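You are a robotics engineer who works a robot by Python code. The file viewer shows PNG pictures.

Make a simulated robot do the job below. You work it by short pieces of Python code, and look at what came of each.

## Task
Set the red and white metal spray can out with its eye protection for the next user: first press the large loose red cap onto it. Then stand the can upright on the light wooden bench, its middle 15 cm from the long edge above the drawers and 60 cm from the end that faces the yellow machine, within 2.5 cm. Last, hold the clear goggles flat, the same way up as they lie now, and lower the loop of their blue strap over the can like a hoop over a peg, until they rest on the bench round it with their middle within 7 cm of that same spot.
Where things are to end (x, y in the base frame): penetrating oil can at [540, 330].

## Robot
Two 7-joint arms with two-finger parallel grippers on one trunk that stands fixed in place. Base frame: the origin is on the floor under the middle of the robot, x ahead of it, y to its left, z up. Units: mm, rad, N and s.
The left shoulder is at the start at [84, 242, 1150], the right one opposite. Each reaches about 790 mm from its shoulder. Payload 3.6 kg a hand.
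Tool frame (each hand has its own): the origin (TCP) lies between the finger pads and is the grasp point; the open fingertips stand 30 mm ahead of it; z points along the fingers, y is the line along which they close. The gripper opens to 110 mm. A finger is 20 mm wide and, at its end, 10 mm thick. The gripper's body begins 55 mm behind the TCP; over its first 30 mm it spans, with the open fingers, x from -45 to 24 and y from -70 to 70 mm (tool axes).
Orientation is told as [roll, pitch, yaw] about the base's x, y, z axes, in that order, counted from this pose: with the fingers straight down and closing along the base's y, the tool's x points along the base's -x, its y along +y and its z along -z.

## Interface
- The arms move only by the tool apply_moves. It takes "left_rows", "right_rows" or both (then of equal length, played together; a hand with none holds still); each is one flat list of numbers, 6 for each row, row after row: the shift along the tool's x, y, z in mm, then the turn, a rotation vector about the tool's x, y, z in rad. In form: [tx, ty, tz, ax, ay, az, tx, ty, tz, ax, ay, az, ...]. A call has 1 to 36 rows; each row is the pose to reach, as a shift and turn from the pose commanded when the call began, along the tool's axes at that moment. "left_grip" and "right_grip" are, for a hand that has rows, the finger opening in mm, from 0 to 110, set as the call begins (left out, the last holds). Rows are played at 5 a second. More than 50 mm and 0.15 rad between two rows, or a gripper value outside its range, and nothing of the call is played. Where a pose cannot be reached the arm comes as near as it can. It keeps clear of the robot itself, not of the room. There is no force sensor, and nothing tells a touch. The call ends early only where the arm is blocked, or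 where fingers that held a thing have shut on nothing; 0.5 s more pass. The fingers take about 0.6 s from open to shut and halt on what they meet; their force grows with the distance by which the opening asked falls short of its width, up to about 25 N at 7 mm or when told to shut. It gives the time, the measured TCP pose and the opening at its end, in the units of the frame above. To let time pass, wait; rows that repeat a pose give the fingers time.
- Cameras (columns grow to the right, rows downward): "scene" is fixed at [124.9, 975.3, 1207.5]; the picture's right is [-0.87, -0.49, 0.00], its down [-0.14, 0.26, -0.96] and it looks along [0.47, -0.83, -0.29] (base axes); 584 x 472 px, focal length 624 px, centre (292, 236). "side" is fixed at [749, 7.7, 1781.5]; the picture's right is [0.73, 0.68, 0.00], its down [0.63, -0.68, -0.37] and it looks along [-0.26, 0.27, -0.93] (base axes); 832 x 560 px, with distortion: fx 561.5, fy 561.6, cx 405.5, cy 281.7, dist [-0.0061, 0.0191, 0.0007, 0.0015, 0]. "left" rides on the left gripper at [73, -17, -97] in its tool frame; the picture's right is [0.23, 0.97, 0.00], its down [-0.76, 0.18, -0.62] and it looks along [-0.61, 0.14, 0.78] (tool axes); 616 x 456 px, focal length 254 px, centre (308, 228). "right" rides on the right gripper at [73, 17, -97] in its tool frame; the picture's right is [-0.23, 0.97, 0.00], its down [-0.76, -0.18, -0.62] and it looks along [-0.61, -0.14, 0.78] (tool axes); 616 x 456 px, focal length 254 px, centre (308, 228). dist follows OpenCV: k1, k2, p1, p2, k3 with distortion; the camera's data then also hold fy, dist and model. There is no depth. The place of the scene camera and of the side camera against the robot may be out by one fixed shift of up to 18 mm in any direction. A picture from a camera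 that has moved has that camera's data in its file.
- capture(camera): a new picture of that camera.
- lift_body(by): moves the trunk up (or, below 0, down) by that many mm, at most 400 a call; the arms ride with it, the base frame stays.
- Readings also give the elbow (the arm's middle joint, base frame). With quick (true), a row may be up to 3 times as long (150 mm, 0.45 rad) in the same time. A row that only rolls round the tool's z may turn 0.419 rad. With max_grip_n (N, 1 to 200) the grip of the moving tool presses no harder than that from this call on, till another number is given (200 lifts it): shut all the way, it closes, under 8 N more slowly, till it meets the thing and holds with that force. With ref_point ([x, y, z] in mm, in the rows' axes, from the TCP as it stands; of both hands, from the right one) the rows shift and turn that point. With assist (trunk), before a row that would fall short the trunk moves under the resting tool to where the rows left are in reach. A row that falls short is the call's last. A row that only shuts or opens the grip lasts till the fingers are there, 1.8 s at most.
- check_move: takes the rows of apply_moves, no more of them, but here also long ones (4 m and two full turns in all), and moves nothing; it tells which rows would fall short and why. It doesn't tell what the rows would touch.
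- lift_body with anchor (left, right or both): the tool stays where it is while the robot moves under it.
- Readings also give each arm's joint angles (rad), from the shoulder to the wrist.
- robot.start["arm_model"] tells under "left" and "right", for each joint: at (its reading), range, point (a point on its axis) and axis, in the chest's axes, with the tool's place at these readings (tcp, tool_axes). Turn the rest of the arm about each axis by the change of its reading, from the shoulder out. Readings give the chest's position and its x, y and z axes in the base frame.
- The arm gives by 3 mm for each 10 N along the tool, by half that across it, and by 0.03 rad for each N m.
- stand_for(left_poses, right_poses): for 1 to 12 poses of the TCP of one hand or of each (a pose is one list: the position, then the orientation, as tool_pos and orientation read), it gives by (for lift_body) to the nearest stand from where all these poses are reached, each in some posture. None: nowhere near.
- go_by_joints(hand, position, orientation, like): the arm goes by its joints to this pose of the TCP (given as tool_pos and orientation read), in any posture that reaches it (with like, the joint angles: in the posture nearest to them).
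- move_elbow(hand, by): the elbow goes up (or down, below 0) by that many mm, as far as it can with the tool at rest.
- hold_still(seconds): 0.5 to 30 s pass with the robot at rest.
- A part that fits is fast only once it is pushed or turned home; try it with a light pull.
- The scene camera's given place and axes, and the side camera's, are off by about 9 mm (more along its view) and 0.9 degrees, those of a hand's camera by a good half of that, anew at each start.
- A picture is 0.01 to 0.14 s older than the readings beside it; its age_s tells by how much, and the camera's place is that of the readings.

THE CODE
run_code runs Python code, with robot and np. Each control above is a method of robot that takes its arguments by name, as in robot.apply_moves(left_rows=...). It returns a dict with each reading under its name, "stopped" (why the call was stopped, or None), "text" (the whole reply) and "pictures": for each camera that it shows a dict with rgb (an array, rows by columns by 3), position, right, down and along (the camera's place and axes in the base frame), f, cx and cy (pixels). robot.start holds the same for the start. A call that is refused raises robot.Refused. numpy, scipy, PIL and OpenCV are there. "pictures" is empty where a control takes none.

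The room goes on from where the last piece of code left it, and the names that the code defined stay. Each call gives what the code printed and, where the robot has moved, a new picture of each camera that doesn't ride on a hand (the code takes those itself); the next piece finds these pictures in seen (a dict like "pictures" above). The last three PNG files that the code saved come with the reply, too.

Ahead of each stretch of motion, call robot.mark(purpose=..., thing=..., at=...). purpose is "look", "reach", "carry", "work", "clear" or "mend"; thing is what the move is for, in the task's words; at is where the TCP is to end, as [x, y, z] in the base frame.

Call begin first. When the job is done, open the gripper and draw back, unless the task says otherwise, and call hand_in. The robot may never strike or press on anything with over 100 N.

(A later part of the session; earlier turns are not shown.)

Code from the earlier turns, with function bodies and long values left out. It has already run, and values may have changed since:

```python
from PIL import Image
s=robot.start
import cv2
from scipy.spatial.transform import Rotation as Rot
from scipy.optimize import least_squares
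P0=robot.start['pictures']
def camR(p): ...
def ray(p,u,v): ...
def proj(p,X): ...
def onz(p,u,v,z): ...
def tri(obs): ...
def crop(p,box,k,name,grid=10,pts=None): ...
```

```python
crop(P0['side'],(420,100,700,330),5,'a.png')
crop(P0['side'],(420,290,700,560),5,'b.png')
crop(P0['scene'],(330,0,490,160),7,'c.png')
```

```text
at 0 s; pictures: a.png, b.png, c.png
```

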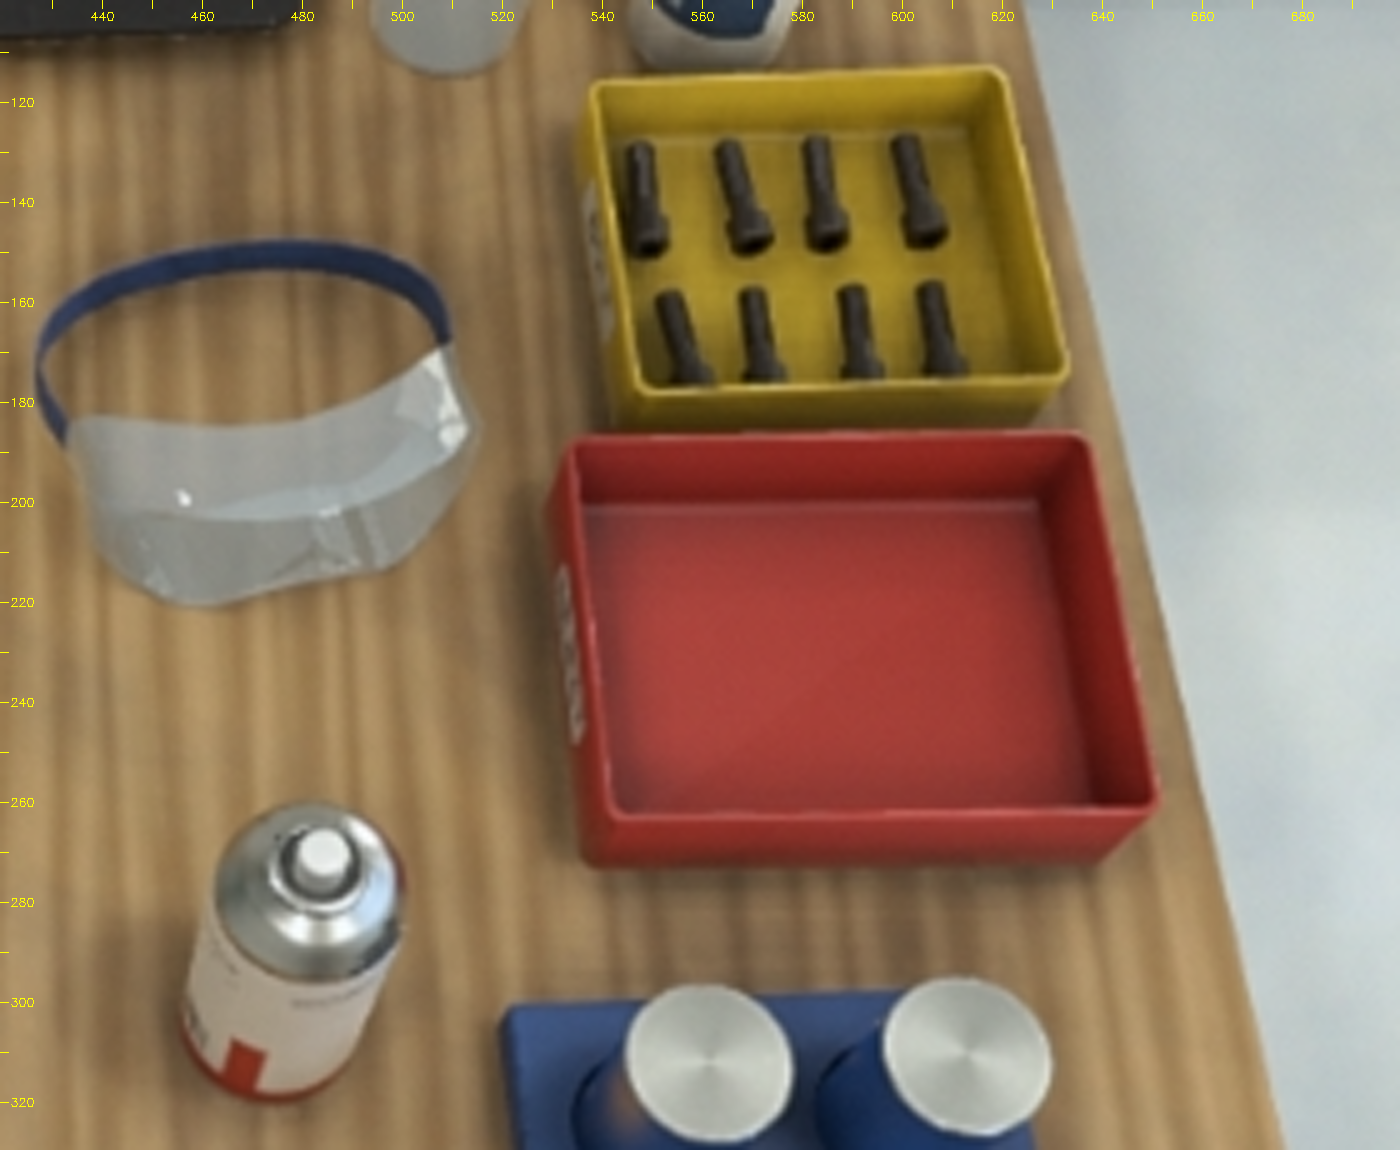

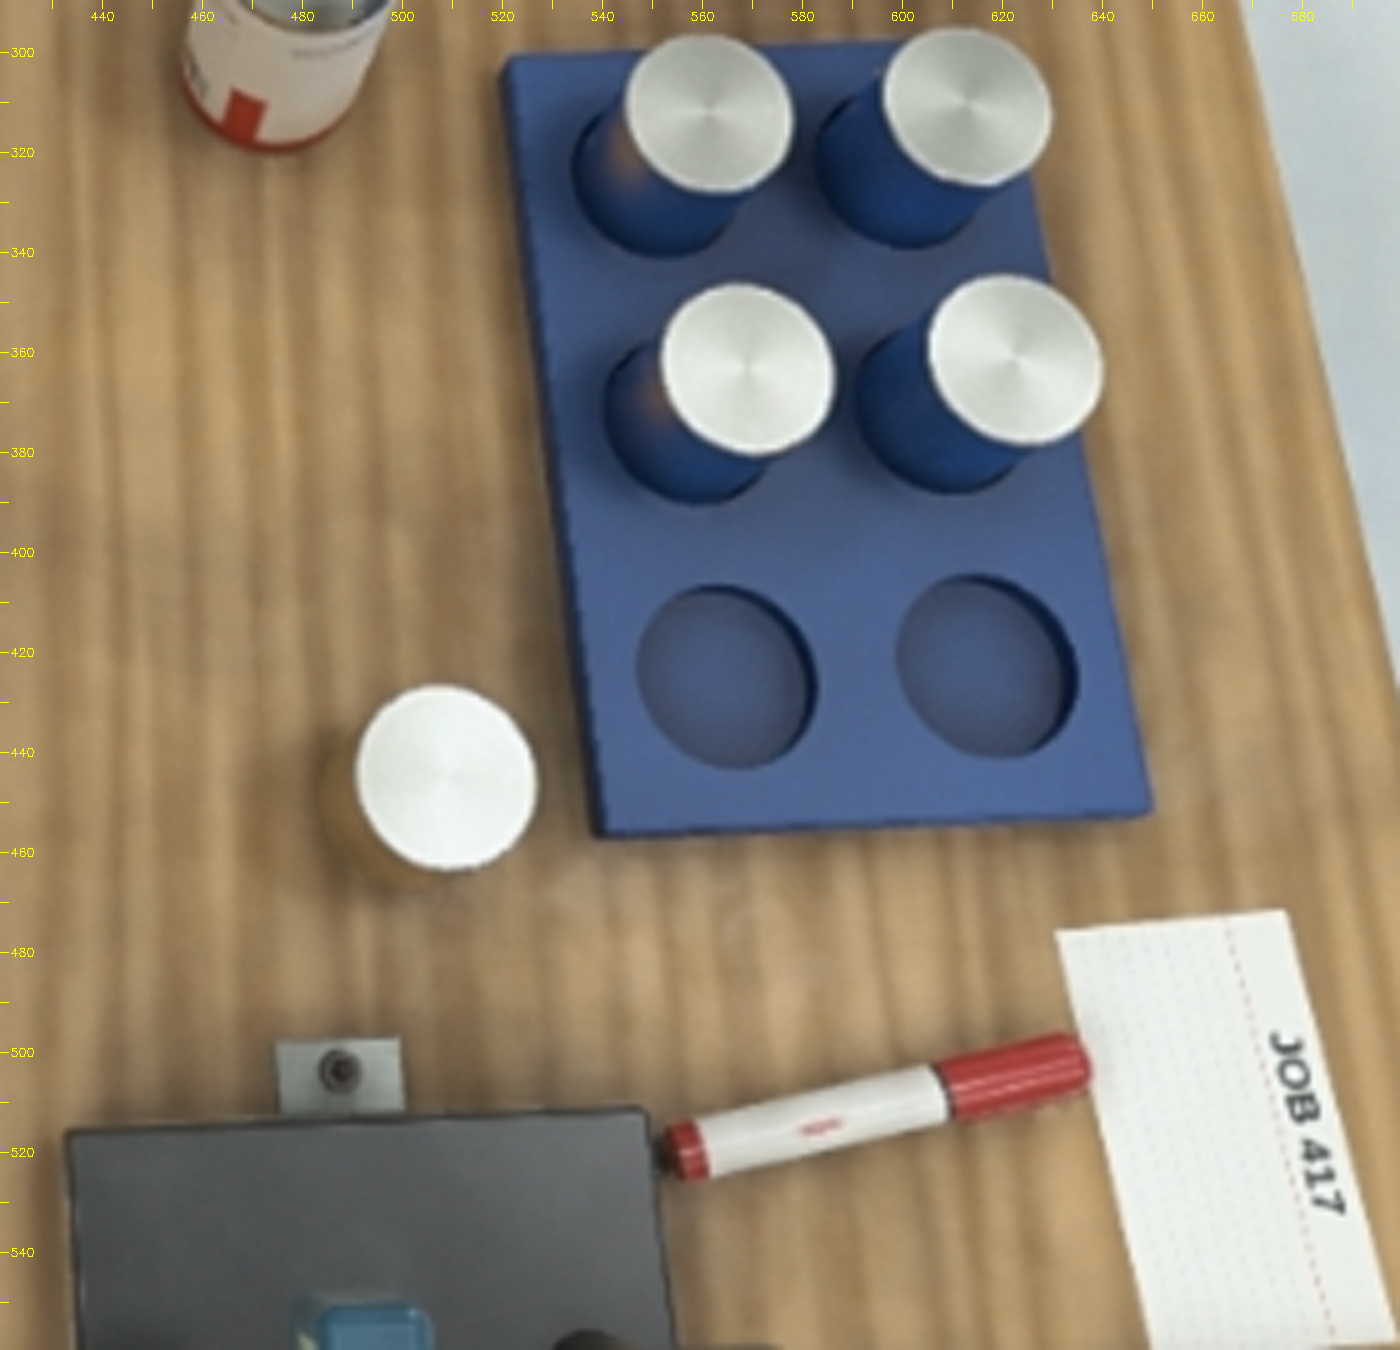

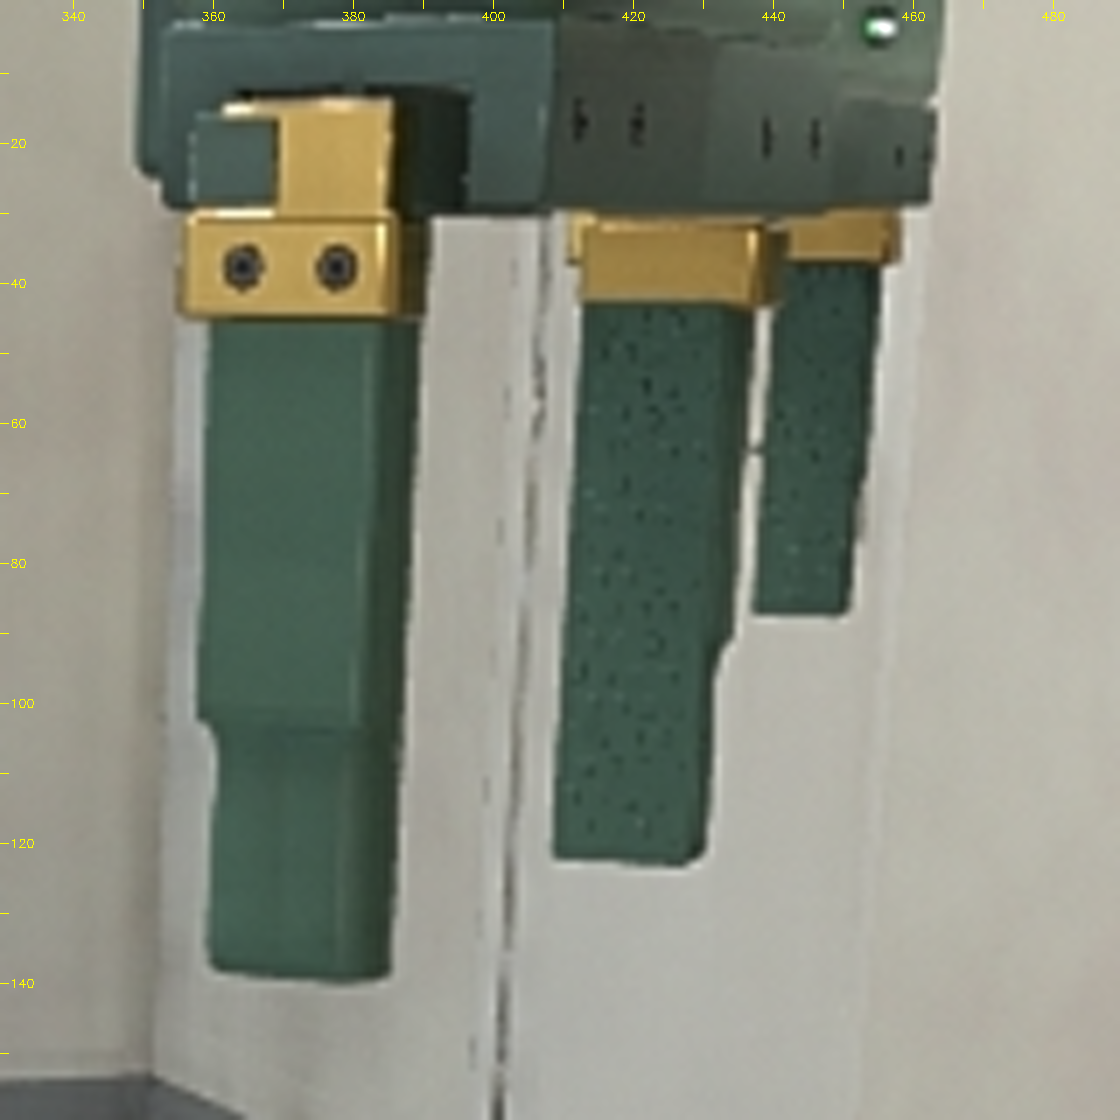

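```python
R0=np.diag([-1.,1,-1])
def Rof(o): return Rot.from_euler('xyz',o).as_matrix()@R0
def oof(R): return Rot.from_matrix(R@R0.T).as_euler('xyz')
def pose(r,h): return np.array(r[h+'_tool_pos'],float),Rof(r[h+'_orientation'])
def tips(r,h):
    t,R=pose(r,h); w=r[h+'_gripper_width']/2
    return np.array([t+R@np.array([sx*10,sy*(w+e),30]) for sy in(-1,1) for e in (0,10) for sx in(-1,1)])
for c in P0:
    for h in('left','right'):
        if c in('left','right') and c!=h: continue
        print(c,h,np.round(proj(P0[c],tips(s,h)),1).tolist())
T=np.vstack([tips(s,'left'),tips(s,'right')])
a=crop(P0['side'],(130,160,300,320),6,'a.png',pts=proj(P0['side'],T))
b=crop(P0['side'],(330,0,440,100),8,'b.png',pts=proj(P0['side'],T))
ims=[crop(P0['left'],(170,140,230,210),8,'c.png',pts=proj(P0['left'],T[:8])),crop(P0['left'],(370,180,430,250),8,'c.png',pts=proj(P0['left'],T[:8]))]
ims2=[crop(P0['right'],(186,180,246,250),8,'c.png',pts=proj(P0['right'],T[8:])),crop(P0['right'],(400,140,460,210),8,'c.png',pts=proj(P0['right'],T[8:]))]
Image.fromarray(np.vstack([np.hstack(ims),np.hstack(ims2)])).save('c.png')
```

```text
scene left [[399.2, 139.7], [418.9, 141.2], [402.6, 138.4], [422.1, 139.9], [354.0, 156.6], [376.4, 158.7], [349.0, 158.5], [371.8, 160.6]]
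scene right [[430.7, 100.9], [443.4, 101.4], [432.6, 100.4], [445.3, 100.9], [406.9, 106.9], [420.8, 107.5], [404.5, 107.5], [418.5, 108.2]]
right right [[226.4, 222.7], [211.8, 195.9], [211.7, 225.5], [196.0, 199.3], [407.1, 187.8], [407.6, 154.7], [425.5, 184.3], [427.7, 150.5]]
left left [[210.4, 186.4], [210.2, 153.5], [192.2, 182.9], [190.3, 149.3], [389.8, 221.0], [404.2, 194.4], [404.4, 223.9], [419.8, 197.6]]
side left [[375.3, 95.9], [365.7, 88.5], [370.6, 99.9], [360.9, 92.5], [425.7, 53.5], [416.1, 46.7], [430.1, 49.9], [420.5, 43.0]]
side right [[212.4, 307.9], [202.2, 297.6], [206.2, 313.5], [196.0, 303.0], [278.4, 249.4], [268.1, 239.9], [284.1, 244.3], [273.9, 234.9]]
at 0 s; pictures: a.png, b.png, c.png
```

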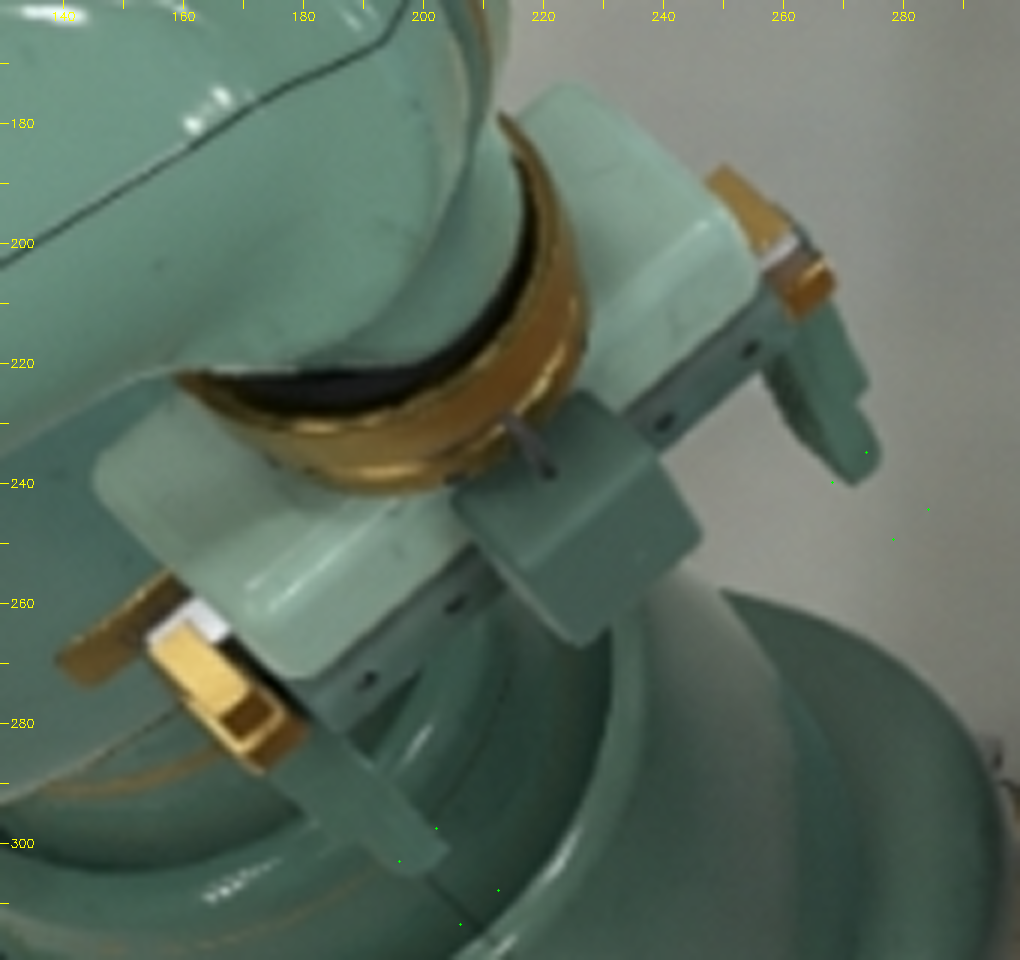

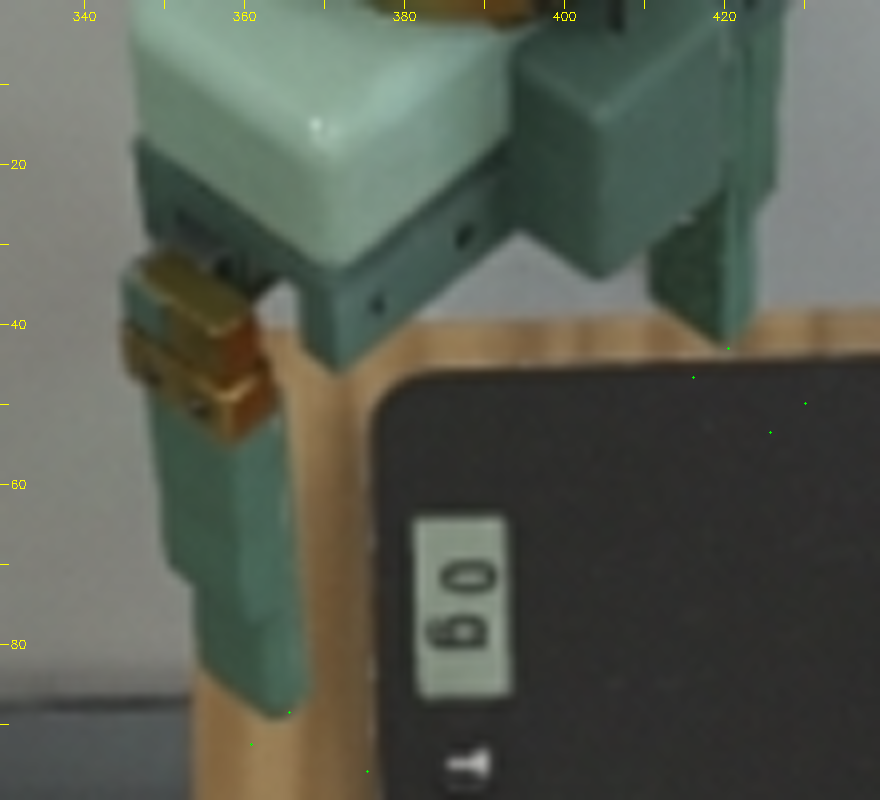

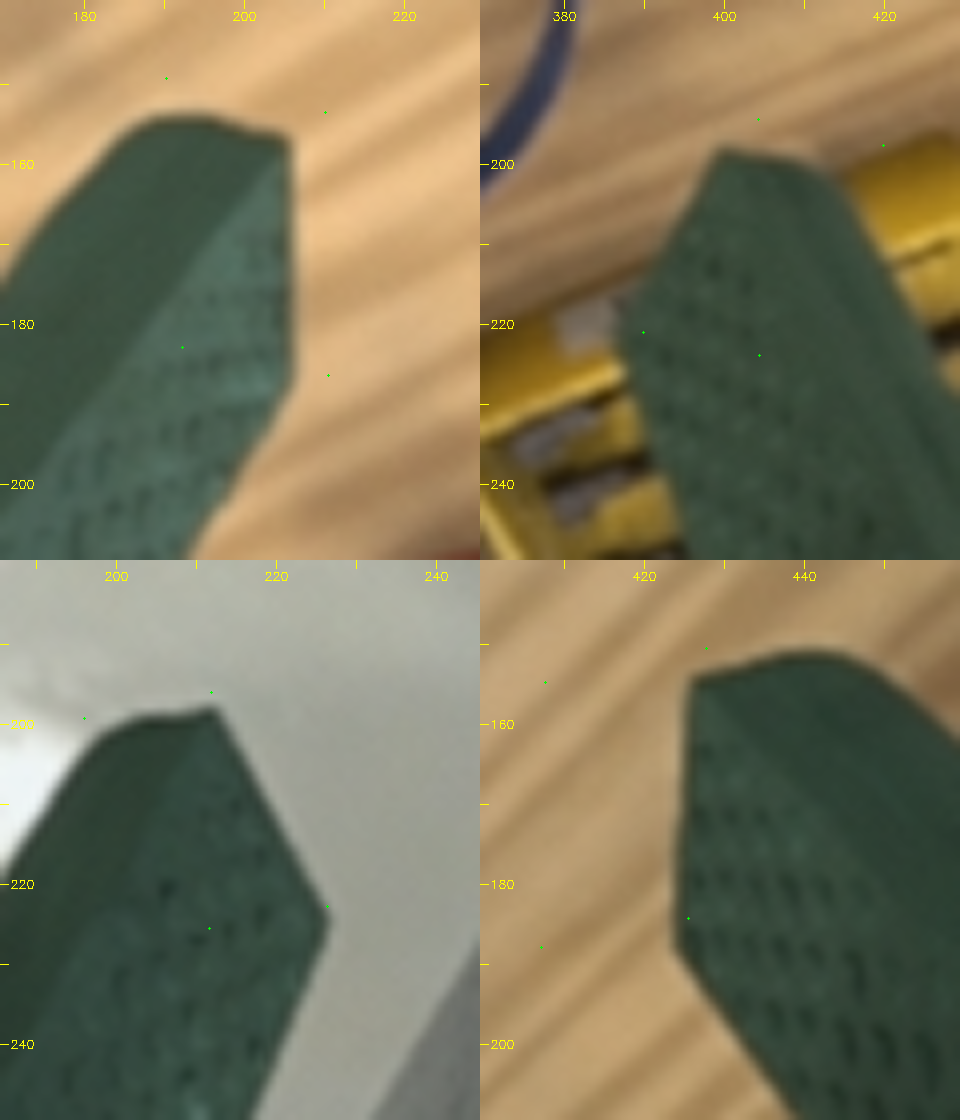

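```python
CAMS=['scene','side','left','right']
def corr(p,x):
    q=dict(p); M=camR(p)
    q['position']=np.array(p['position'])+M.T@x[:3]
    M2=Rot.from_rotvec(x[3:6]).as_matrix().T@M
    q['right'],q['down'],q['along']=M2
    return q
V={'sc0':('scene',P0['scene']),'si0':('side',P0['side']),'l0':('left',P0['left']),'r0':('right',P0['right'])}
F={
'cap':dict(sc0=(294.6,256.5),si0=(384,389.5),r0=(358.5,203)),
'corner':dict(sc0=(267.2,217.6),r0=(250,289.8),l0=(6.5,254.5)),
'noz':dict(sc0=(207.3,224),si0=(484.5,270)),
'cyl':dict(sc0=(173.5,226.3),si0=(509,445),r0=(400,284)),
'A':dict(sc0=(109.2,266.6),si0=(561.3,312.2)),
'B':dict(sc0=(43,272.5),si0=(613,310.7)),
'C':dict(sc0=(109,247.3),si0=(569,363.4)),
'D':dict(sc0=(48.5,252),si0=(622.5,361.4)),
'bl1':dict(sc0=(149.3,324.8),si0=(521.7,301),l0=(254.5,250)),
'bl1b':dict(sc0=(150.3,338.8),l0=(255,246)),
'bl2':dict(sc0=(140,260.3),si0=(540.3,455.8)),
'r1':dict(sc0=(119.5,330.7),si0=(542.3,262.8),l0=(285.6,260),r0=(564.3,193)),
'r2':dict(sc0=(118,396.7),si0=(534,187.5),l0=(348,234)),
'r3':dict(si0=(651,261),r0=(610,237.5)),
'r4':dict(si0=(637,186.5),l0=(379.5,285.5)),
'y1':dict(sc0=(84.5,425.8),si0=(547.7,177.3),l0=(365.5,236)),
'screw':dict(si0=(487.6,503.6),r0=(359,275)),
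'g1':dict(si0=(433,516),r0=(328.5,274),sc0=(231.5,230)),
'g2':dict(si0=(548.5,511.3),sc0=(137.5,237.5)),
'hole':dict(si0=(565,424.8),r0=(435,272.5)),
'paper':dict(si0=(676.5,471.3),sc0=(6.3,278.5)),
}
TL=tips(s,'left');TR=tips(s,'right')
KN=[('sc0',TL[0],(408.5,122.3)),('sc0',TL[1],(428,123.3)),('sc0',TL[5],(385.5,138.7)),('sc0',TR[0],(437,87.3)),('sc0',TR[1],(449.7,87.7)),
('si0',TR[4],(271.5,240.7)),('si0',TR[0],(204.3,301)),('si0',TL[0],(368.3,86.5)),('si0',TL[4],(420,43)),('si0',TL[5],(410.5,36.5)),
('l0',TL[0],(206.3,188)),('l0',TL[1],(205.8,156.7)),('l0',TL[5],(399.5,197.8)),('l0',TL[4],(386.3,222.5)),
('r0',TR[0],(227,224.7)),('r0',TR[1],(212.5,197.7)),('r0',TR[4],(423.7,188)),('r0',TR[5],(425.8,154))]
SCR=[('l0',-2,(117.3,285.3)),('l0',-1,(214.7,298.5)),('l0',1,(415.3,325.7)),('l0',2,(485.3,335)),('r0',-2,(99.5,364.5)),('r0',-1,(186.7,354)),('r0',1,(444,324.5)),('r0',2,(574,309.3))]
SAMEZ=[['A','B','C','D'],['corner','bl1b','paper'],['bl1','bl2','hole'],['r1','r2','r3','r4'],['g1','g2']]
def BA(verbose=True):
    names=list(F)
    X0=[tri([(V[k][1],*uv) for k,uv in F[n].items()])[0] for n in names]
    x0=np.r_[np.zeros(24),[24,25,55,-62],np.ravel(X0)]
    def res(x,lab=False):
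        C={c:x[6*i:6*i+6] for i,c in enumerate(CAMS)}
        W={k:corr(p,C[c]) for k,(c,p) in V.items()}
        X=dict(zip(names,x[28:].reshape(-1,3))); r=[];L=[]
        for n in names:
            for k,uv in F[n].items():
                e=proj(W[k],X[n])[0]-.5-uv; r+=list(e/.6); L.append((n,k,e))
        for k,Xk,uv in KN:
            e=proj(W[k],Xk)[0]-.5-uv; r+=list(e/.8); L.append(('kn',k,e))
        for k,i,uv in SCR:
            t,R=pose(s,V[k][0]); e=proj(W[k],t+R@np.array([x[24],np.sign(i)*x[24+abs(i)],x[27]]))[0]-.5-uv; r+=list(e/1.5); L.append(('scr',k,e))
        for g in SAMEZ:
            z=np.array([X[n][2] for n in g]); r+=list((z-z.mean())/.5)
        for c in CAMS:
            sg=np.array([11,11,16,.012,.012,.012]) if c in('scene','side') else np.array([4,4,8,.007,.007,.007])
            r+=list(C[c]/sg)
        return (C,X,L) if lab else np.array(r)
    o=least_squares(res,x0,loss='soft_l1',x_scale='jac')
    C,X,L=res(o.x,True)
    cov=np.linalg.inv(o.jac.T@o.jac); sd=np.sqrt(np.diag(cov))[28:].reshape(-1,3)
    if verbose:
        for c in CAMS: print(c,np.round(C[c][:3],1),np.round(C[c][3:],4))
        print('screws',o.x[24:28].round(1),'cost',o.cost)
        for n,d in zip(names,sd): print(n,X[n].round(1),d.round(1))
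        print([(n,k,e.round(1).tolist()) for n,k,e in L if np.abs(e).max()>.9])
    return C,X
C,X=BA()
```

```text
scene [-7.6 10.2  0.2] [-0.0108 -0.0015 -0.0027]
side [8.2 3.9 6.6] [-0.0084 -0.0018  0.0053]
left [ 2.9 -2.8 -0.6] [-0.0072 -0.0039 -0.0056]
right [-5.5 -1.8 10.7] [ 0.0029  0.0064 -0.0054]
screws [ 24.   24.5  44.6 -62.9] cost 23.4794787499455
cap [609.1 113.8 843.5] [1.6 1.1 2.2]
corner [ 854.6 -199.5  799.3] [3.6 3.1 3.2]
noz [614.2 344.1 960.1] [1.4 1.3 1.6]
cyl [813.7 178.2 882.7] [2.3 1.2 2.5]
A [743.7 399.2 893.9] [2.  1.6 2.2]
B [804.5 459.4 893.8] [2.3 1.9 2.3]
C [804.3 338.6 893.9] [2.2 1.6 2.3]
D [864.8 399.1 894. ] [2.5 1.8 2.3]
bl1 [677.2 400.  821.4] [2.1 1.4 2.6]
bl1b [679.2 398.4 799.4] [2.5 1.6 3.1]
bl2 [865.8 211.  821.5] [2.8 1.4 2.6]
r1 [661.1 471.3 847.9] [1.9 1.7 2.2]
r2 [554.5 583.4 848. ] [1.6 1.6 2.2]
r3 [802.  605.5 847.9] [2.5 2.5 2.3]
r4 [696.2 716.  847.9] [2.4 2.9 2.3]
y1 [558.3 625.5 837.9] [1.8 1.8 2.5]
screw [850.7  98.3 808.4] [3.  1.5 3.7]
g1 [797.8  25.4 837.5] [2.5 1.4 2.7]
g2 [923.7 151.6 837.5] [3.1 1.4 2.8]
hole [865.6 278.1 821.5] [2.8 1.6 2.6]
paper [1046.1  348.1  799.4] [3.9 1.9 3.2]
[('bl1', 'l0', [-0.4, 1.4]), ('r1', 'r0', [-0.2, -1.6]), ('r4', 'l0', [1.0, 0.4]), ('kn', 'sc0', [1.2, 0.3]), ('kn', 'l0', [-0.7, 1.1]), ('kn', 'r0', [-0.2, -1.2]), ('kn', 'r0', [-0.4, 1.1])]
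at 0 s; pictures: none, as the robot has not moved
```

```python
def cal(p,c):
    q=corr(p,C[c]); q['cx']=p['cx']-.5; q['cy']=p['cy']-.5; return q
Q0={c:cal(P0[c],c) for c in CAMS}
def circ(c,r,z,n=60):
    a=np.linspace(0,2*np.pi,n,endpoint=False); return np.c_[c[0]+r*np.cos(a),c[1]+r*np.sin(a),np.full(n,z)]
def atrange(p,u,v,c):
    # point of ray nearest to vertical axis through c: signed lateral distance, z
    o,d=ray(p,u,v); t=((np.array(c[:2])-o[:2])@d[:2])/(d[:2]@d[:2]); P=o+t*d
    n=np.array([d[1],-d[0]])/np.linalg.norm(d[:2]); return round(float((P[:2]-c[:2])@n),1),round(float(P[2]),1)
can=X['noz'][:2];cap=X['cap'][:2]
for uv in [(183.7,251),(232.3,249),(186.7,300),(233.7,300),(188,334),(234.7,332),(195,232.5),(220.2,232),(200.7,226),(213.7,226)]: print('can',uv,atrange(Q0['scene'],*uv,can))
for uv in [(275.8,262),(313.5,262),(275.6,281),(313.4,281)]: print('cap',uv,atrange(Q0['scene'],*uv,cap))
# strap ends
print(tri([(Q0['scene'],302.7,382.7),(Q0['side'],433,183.5),(Q0['left'],307.3,151)]))
print(tri([(Q0['scene'],300.3,397),(Q0['side'],432.5,189),(Q0['left'],305.5,149.5)]))
print(tri([(Q0['scene'],160.5,420),(Q0['side'],509,168.5),(Q0['left'],361.5,208.5)]))
pts=np.vstack([circ(can,32,800),circ(can,32,928),circ(can,16,951),circ(can,8,960),circ(cap,32,800),circ(cap,32,840)])
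crop(Q0['scene'],(170,210,330,360),7,'a.png',pts=proj(Q0['scene'],pts))
crop(Q0['side'],(350,250,520,430),7,'b.png',pts=proj(Q0['side'],pts))
crop(Q0['right'],(556,0,616,120),8,'c.png')
```

```text
can (183.7, 251) (-32.7, 924.2)
can (232.3, 249) (31.9, 924.0)
can (186.7, 300) (-32.2, 853.2)
can (233.7, 300) (31.9, 849.4)
can (188, 334) (-32.9, 801.8)
can (234.7, 332) (32.0, 800.5)
can (195, 232.5) (-16.7, 949.1)
can (220.2, 232) (16.5, 948.4)
can (200.7, 226) (-8.9, 957.7)
can (213.7, 226) (8.2, 957.0)
cap (275.8, 262) (-31.7, 834.1)
cap (313.5, 262) (32.0, 834.4)
cap (275.6, 281) (-32.2, 799.6)
cap (313.4, 281) (32.3, 799.9)
(array([406.06802291, 462.64400181, 844.01058858]), [0.7, 0.7, 1.0])
(array([409.09253027, 461.21832577, 826.52039065]), [0.9, 1.6, 1.3])
(array([492.55613819, 588.80677523, 843.69681371]), [1.5, 1.9, 1.1])
at 0 s; pictures: a.png, b.png, c.png
```

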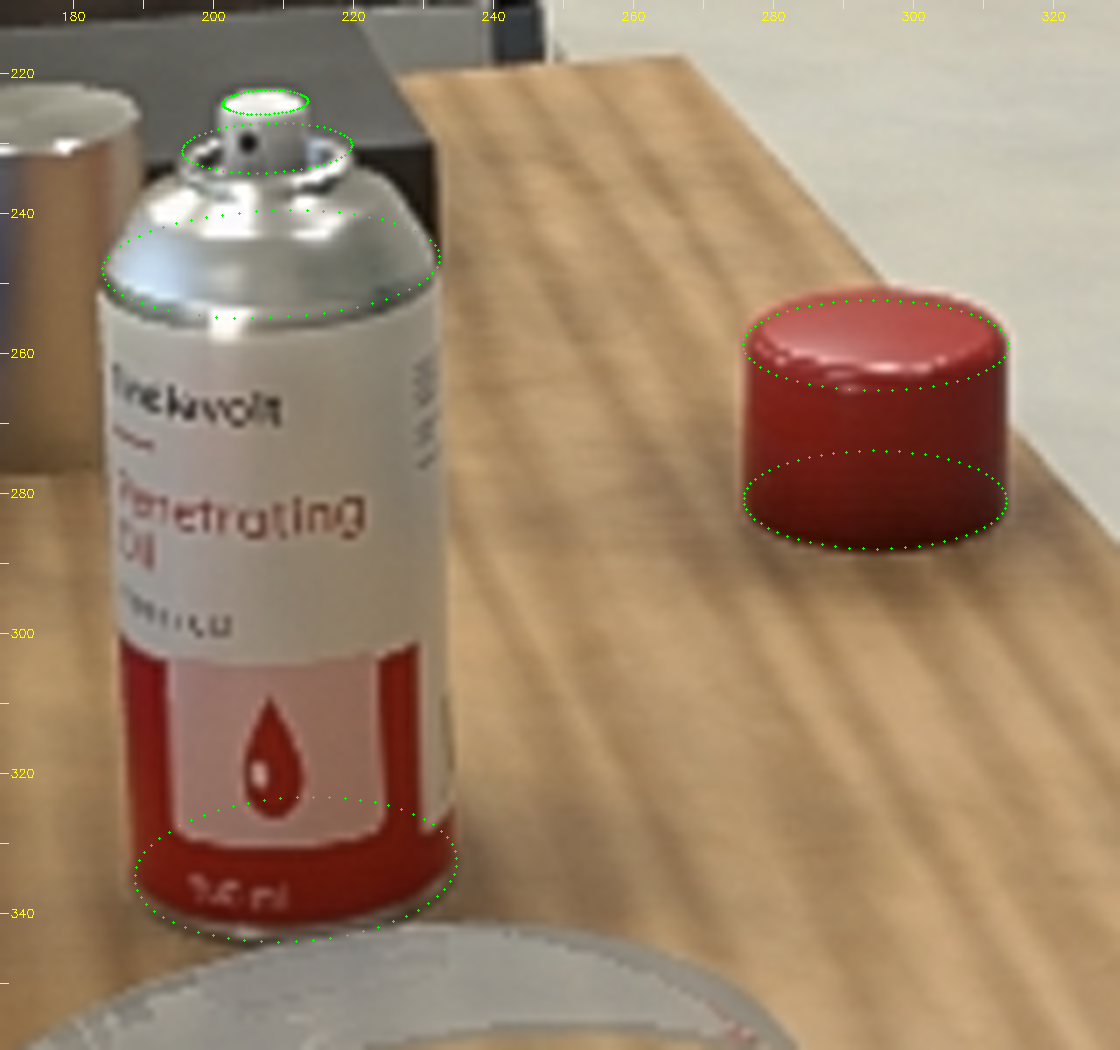

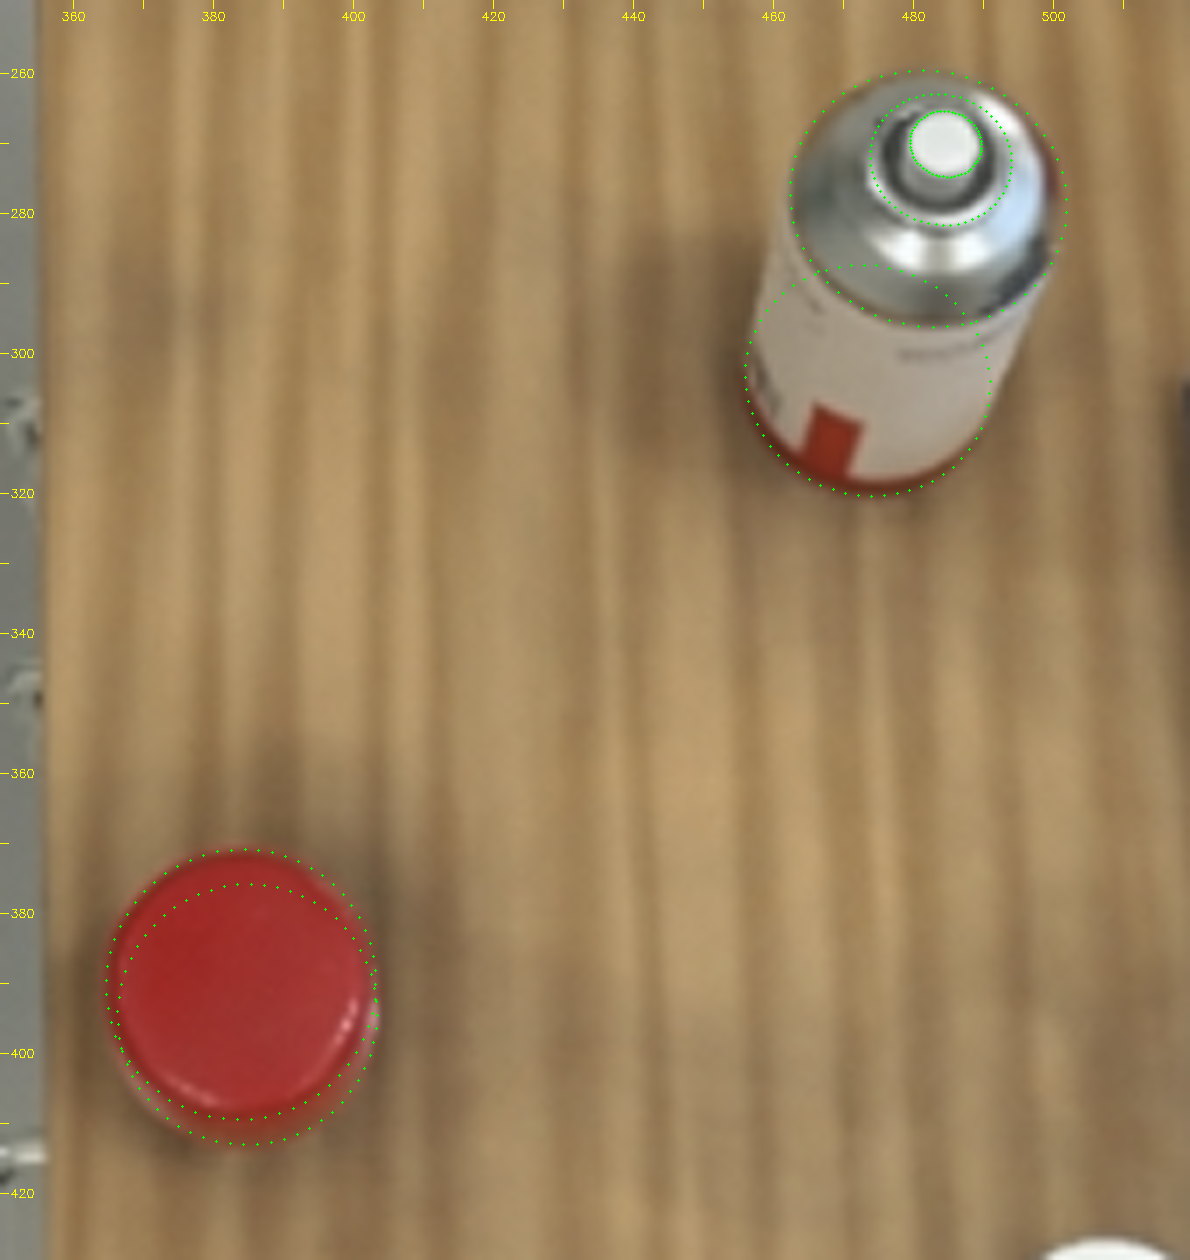

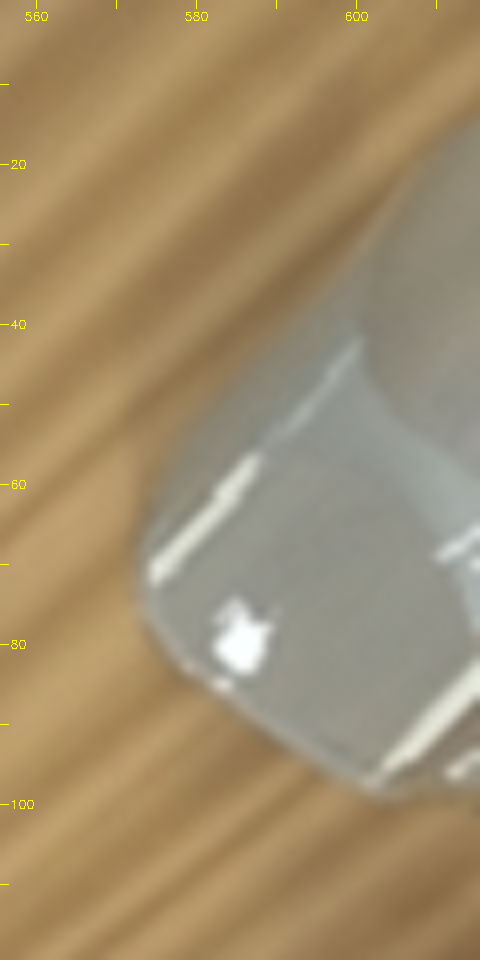

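```python
def ortho(p,z,x0,x1,y0,y1,k=3):
    xs=np.arange(x0,x1,1/k);ys=np.arange(y1,y0,-1/k)
    G=np.stack(np.meshgrid(xs,ys),-1).reshape(-1,2)
    uv=proj(p,np.c_[G,np.full(len(G),z)]).reshape(len(ys),len(xs),2).astype(np.float32)
    im=cv2.remap(np.ascontiguousarray(p['rgb']),uv[...,0],uv[...,1],cv2.INTER_CUBIC)
    for x in range((x0//20+1)*20,x1,20):
        cv2.putText(im,str(x),(int((x-x0)*k)-12,12),0,.4,(255,255,0),1)
        for y in range((y0//20+1)*20,y1,20): cv2.circle(im,(int((x-x0)*k),int((y1-y)*k)),1,(255,255,0),-1)
    for y in range((y0//20+1)*20,y1,20): cv2.putText(im,str(y),(0,int((y1-y)*k)+4),0,.4,(255,255,0),1)
    return im
def curve_match(pa,ptsa,pb,ptsb,zs=np.arange(795,900,.5)):
    B=np.array(ptsb,float); t=np.linspace(0,len(B)-1,600); B=np.c_[np.interp(t,range(len(B)),B[:,0]),np.interp(t,range(len(B)),B[:,1])]
    for uv in ptsa:
        Ps=np.array([onz(pa,*uv,z) for z in zs]); d=np.linalg.norm(proj(pb,Ps)[:,None]-B[None],axis=2).min(1); i=d.argmin(); print(uv,Ps[i].round(1),d[i].round(1))
strapL=[(307.3,151),(312,143),(320,134.5),(330,130),(340,128.7),(350,130),(360,134.5),(370,144),(378,158),(382,172),(381.5,185),(377,197),(370,204),(361.5,208.5)]
strapS=[(428,176),(427,170),(431,161),(440,155),(455,150),(475,147.5),(492,149),(503,154),(508.5,161)]
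curve_match(Q0['side'],strapS,Q0['left'],strapL)
print('top rear edge')
curve_match(Q0['side'],[(440,182.5),(450,183.5),(465,184.3),(480,183),(492,178),(502,172)],Q0['scene'],[(160.5,415),(164,397),(175,382),(190,370),(210,362),(230,357.5),(250,355.7),(265,356.5),(277,359.5),(290,366),(299,378)])
print('top front edge')
curve_match(Q0['left'],[(289,185),(293,200),(302,212),(315,223),(330,226.5),(340,224.5)],Q0['scene'],[(150,400),(153,385),(162,370),(175,357),(190,349),(210,343.5),(230,341.3),(250,342.3),(265,346),(277,353)])
Image.fromarray(np.hstack([ortho(Q0['side'],835,330,590,400,660),ortho(Q0['left'],835,330,590,400,660)])).save('a.png')
Image.fromarray(np.hstack([ortho(Q0['side'],875,330,590,400,660),ortho(Q0['left'],875,330,590,400,660)])).save('b.png')
Image.fromarray(np.hstack([ortho(Q0['side'],802,330,590,400,660),ortho(Q0['scene'],802,330,590,400,660)])).save('c.png')
```

```text
(428, 176) [389.5 466.7 846.5] 0.5
(427, 170) [375.  480.4 836.5] 0.0
(431, 161) [364.1 504.6 829.5] 0.0
(440, 155) [364.8 531.2 822. ] 0.1
(455, 150) [377.2 563.1 817.5] 0.1
(475, 147.5) [404.1 593.1 820.5] 0.1
(492, 149) [433.5 609.8 826.5] 0.1
(503, 154) [457.6 614.5 828. ] 0.0
(508.5, 161) [481.1 598.2 845.5] 0.1
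top rear edge
(440, 182.5) [421.4 464.1 861.5] 0.1
(450, 183.5) [439.4 471.2 869.5] 0.2
(465, 184.3) [462.2 486.9 873. ] 0.2
(480, 183) [480.9 507.6 873.5] 0.1
(492, 178) [490.6 530.3 874.5] 0.2
(502, 172) [495.4 554.2 872.5] 0.1
top front edge
(289, 185) [462.  444.9 865. ] 0.2
(293, 200) [486.7 456.9 870. ] 0.1
(302, 212) [505.6 477.2 873.5] 0.1
(315, 223) [569.8 518.6 813. ] 0.1
(330, 226.5) [534.3 538.4 862.5] 0.7
(340, 224.5) [504.7 546.3 890.5] 0.1
at 0 s; pictures: a.png, b.png, c.png
```

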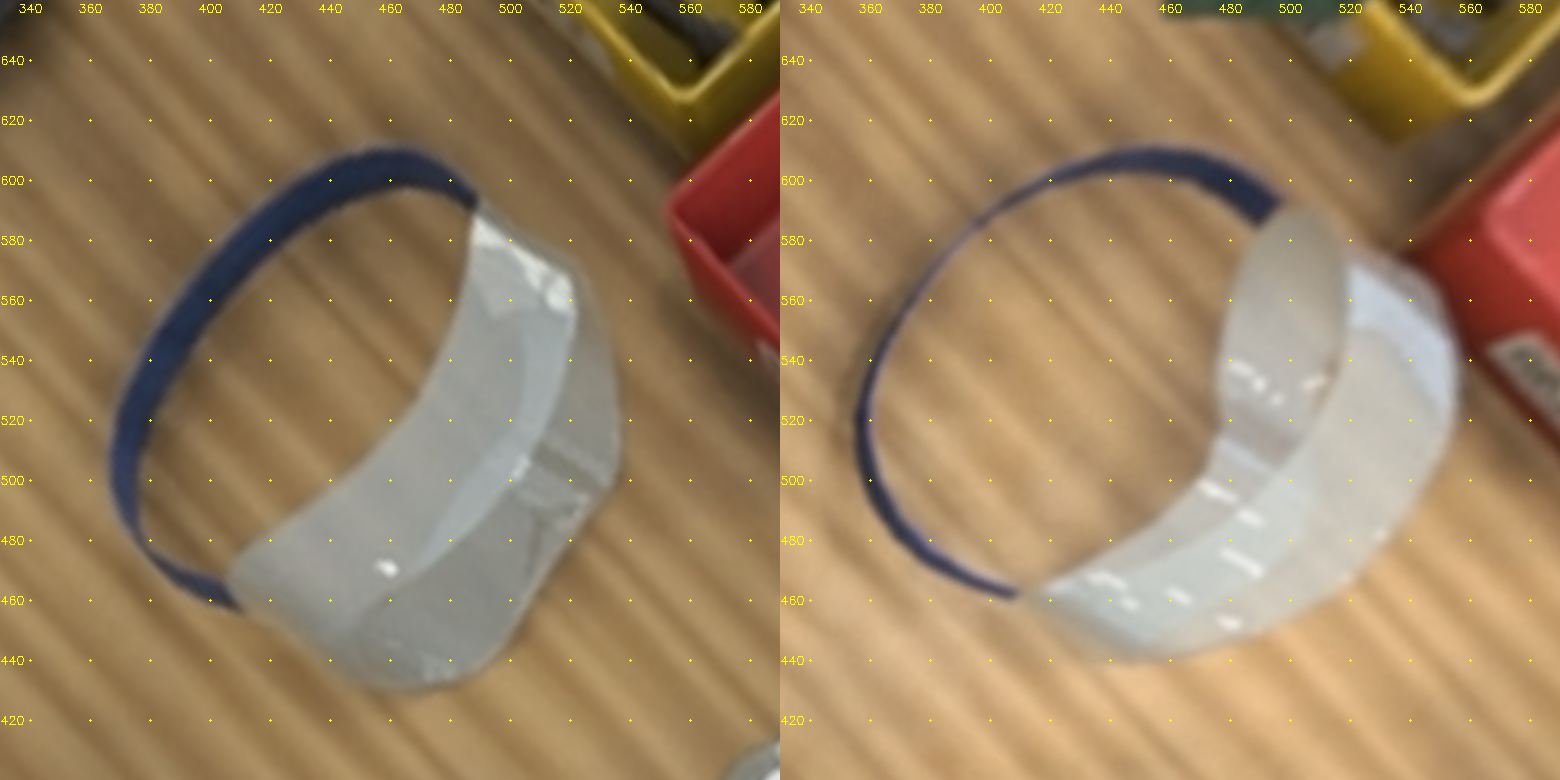

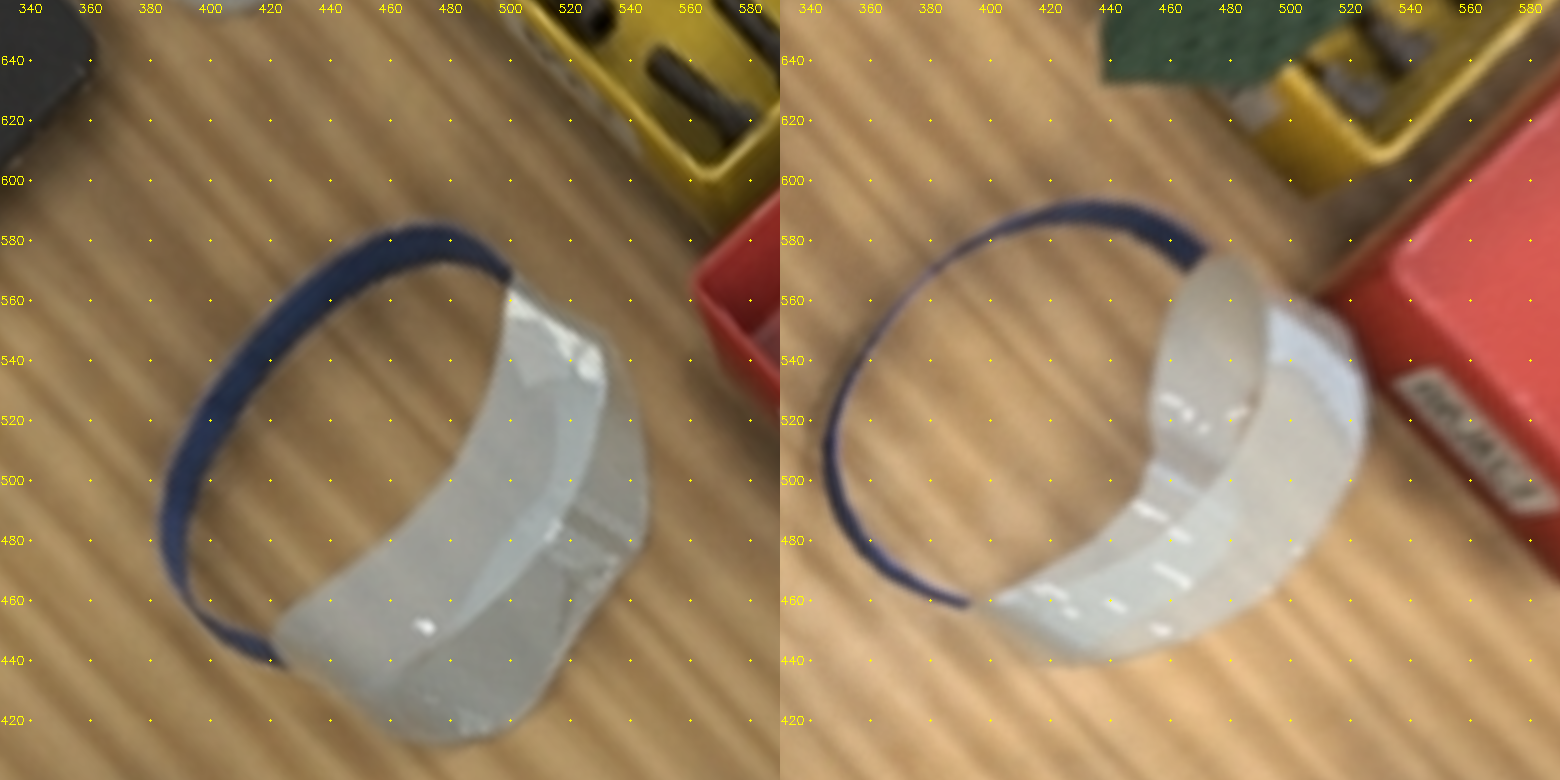

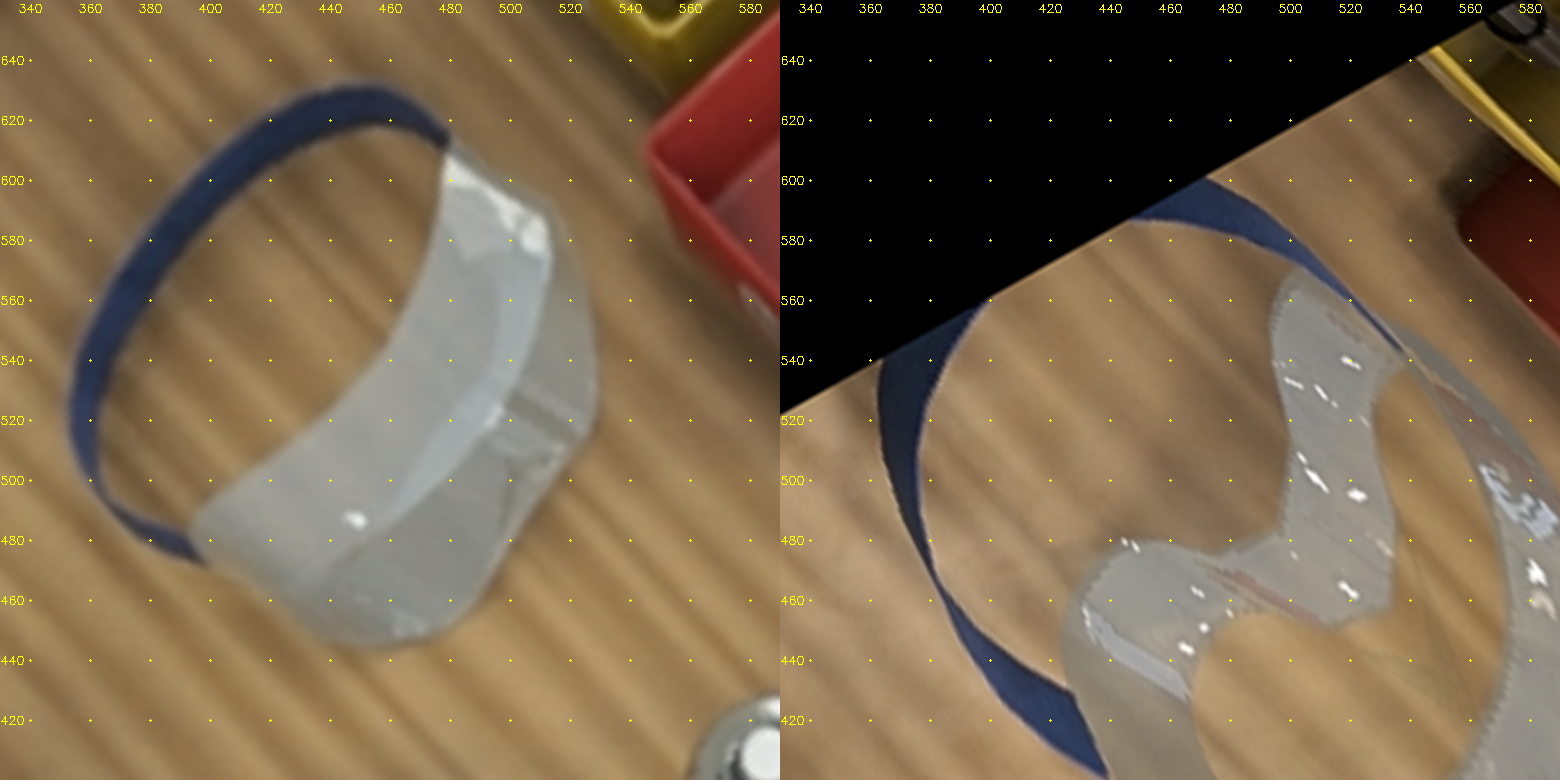

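```python
def Ryaw(a): return Rot.from_euler('z',a).as_matrix()@R0
def rel(t0,Ra,t,R): return list(Ra.T@(np.array(t)-t0))+list(Rot.from_matrix(Ra.T@R).as_rotvec())
def Rgog(fyaw,th):
    f=np.array([np.cos(fyaw),np.sin(fyaw),0]); l=np.array([-f[1],f[0],0])
    z=l*np.sin(th)+np.array([0,0,-np.cos(th)]); y=-f; return np.c_[np.cross(y,z),y,z]
tl,Rl=pose(s,'left')
fy=np.radians(-33.8); Rg=Rgog(fy,np.radians(52)); print(Rg.round(2),oof(Rg))
G=np.array([495.3,495.2,868]); Tg=G-15*Rg[:,2]
for yaw in (0,-0.4,0.4):
    R=Ryaw(yaw)
    W=[([609,114,930],R),([609,114,838],R),([609,114,1010],R),([614,344,1020],R),([614,344,950],R),([540,330,965],R),([540,330,1040],R),(Tg+[0,0,80],Rg),(Tg,Rg),(Tg+[0,0,200],Rg),(Tg+[105,-205,200],Rg),(Tg+[105,-205,0],Rg)]
    r=robot.check_move(left_rows=[float(v) for t,Rr in W for v in rel(tl,Rl,t,Rr)]); print(yaw,r['text'])
print(robot.stand_for(left_poses=[[float(v) for v in list(t)+list(oof(Rr))] for t,Rr in W])['text'])
```

```text
[[-0.34 -0.83  0.44]
 [-0.51  0.56  0.65]
 [-0.79 -0.   -0.62]] [-5.55111512e-17 -9.07571211e-01  9.80875040e-01]
0 left hand would fall short: row 1, 2, 3, 4, 12 (row 1: joint 1, 2 at its end (1 is at the shoulder); short by 100.0 mm and 0.0 rad; another posture of the arm reaches the last pose; with assist the robot looks for a place from which the rows are in reach)
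-0.4 left hand would fall short: row 1, 2, 3, 4, 12 (row 1: joint 1, 2 at its end (1 is at the shoulder); short by 100.0 mm and 0.07 rad; another posture of the arm reaches the last pose; with assist the robot looks for a place from which the rows are in reach)
0.4 left hand would fall short: row 1, 2, 3, 4, 12 (row 1: joint 1, 2 at its end (1 is at the shoulder); short by 100.0 mm and 0.07 rad; another posture of the arm reaches the last pose; with assist the robot looks for a place from which the rows are in reach)
by: -100.0
at 0 s; pictures: scene, side
```

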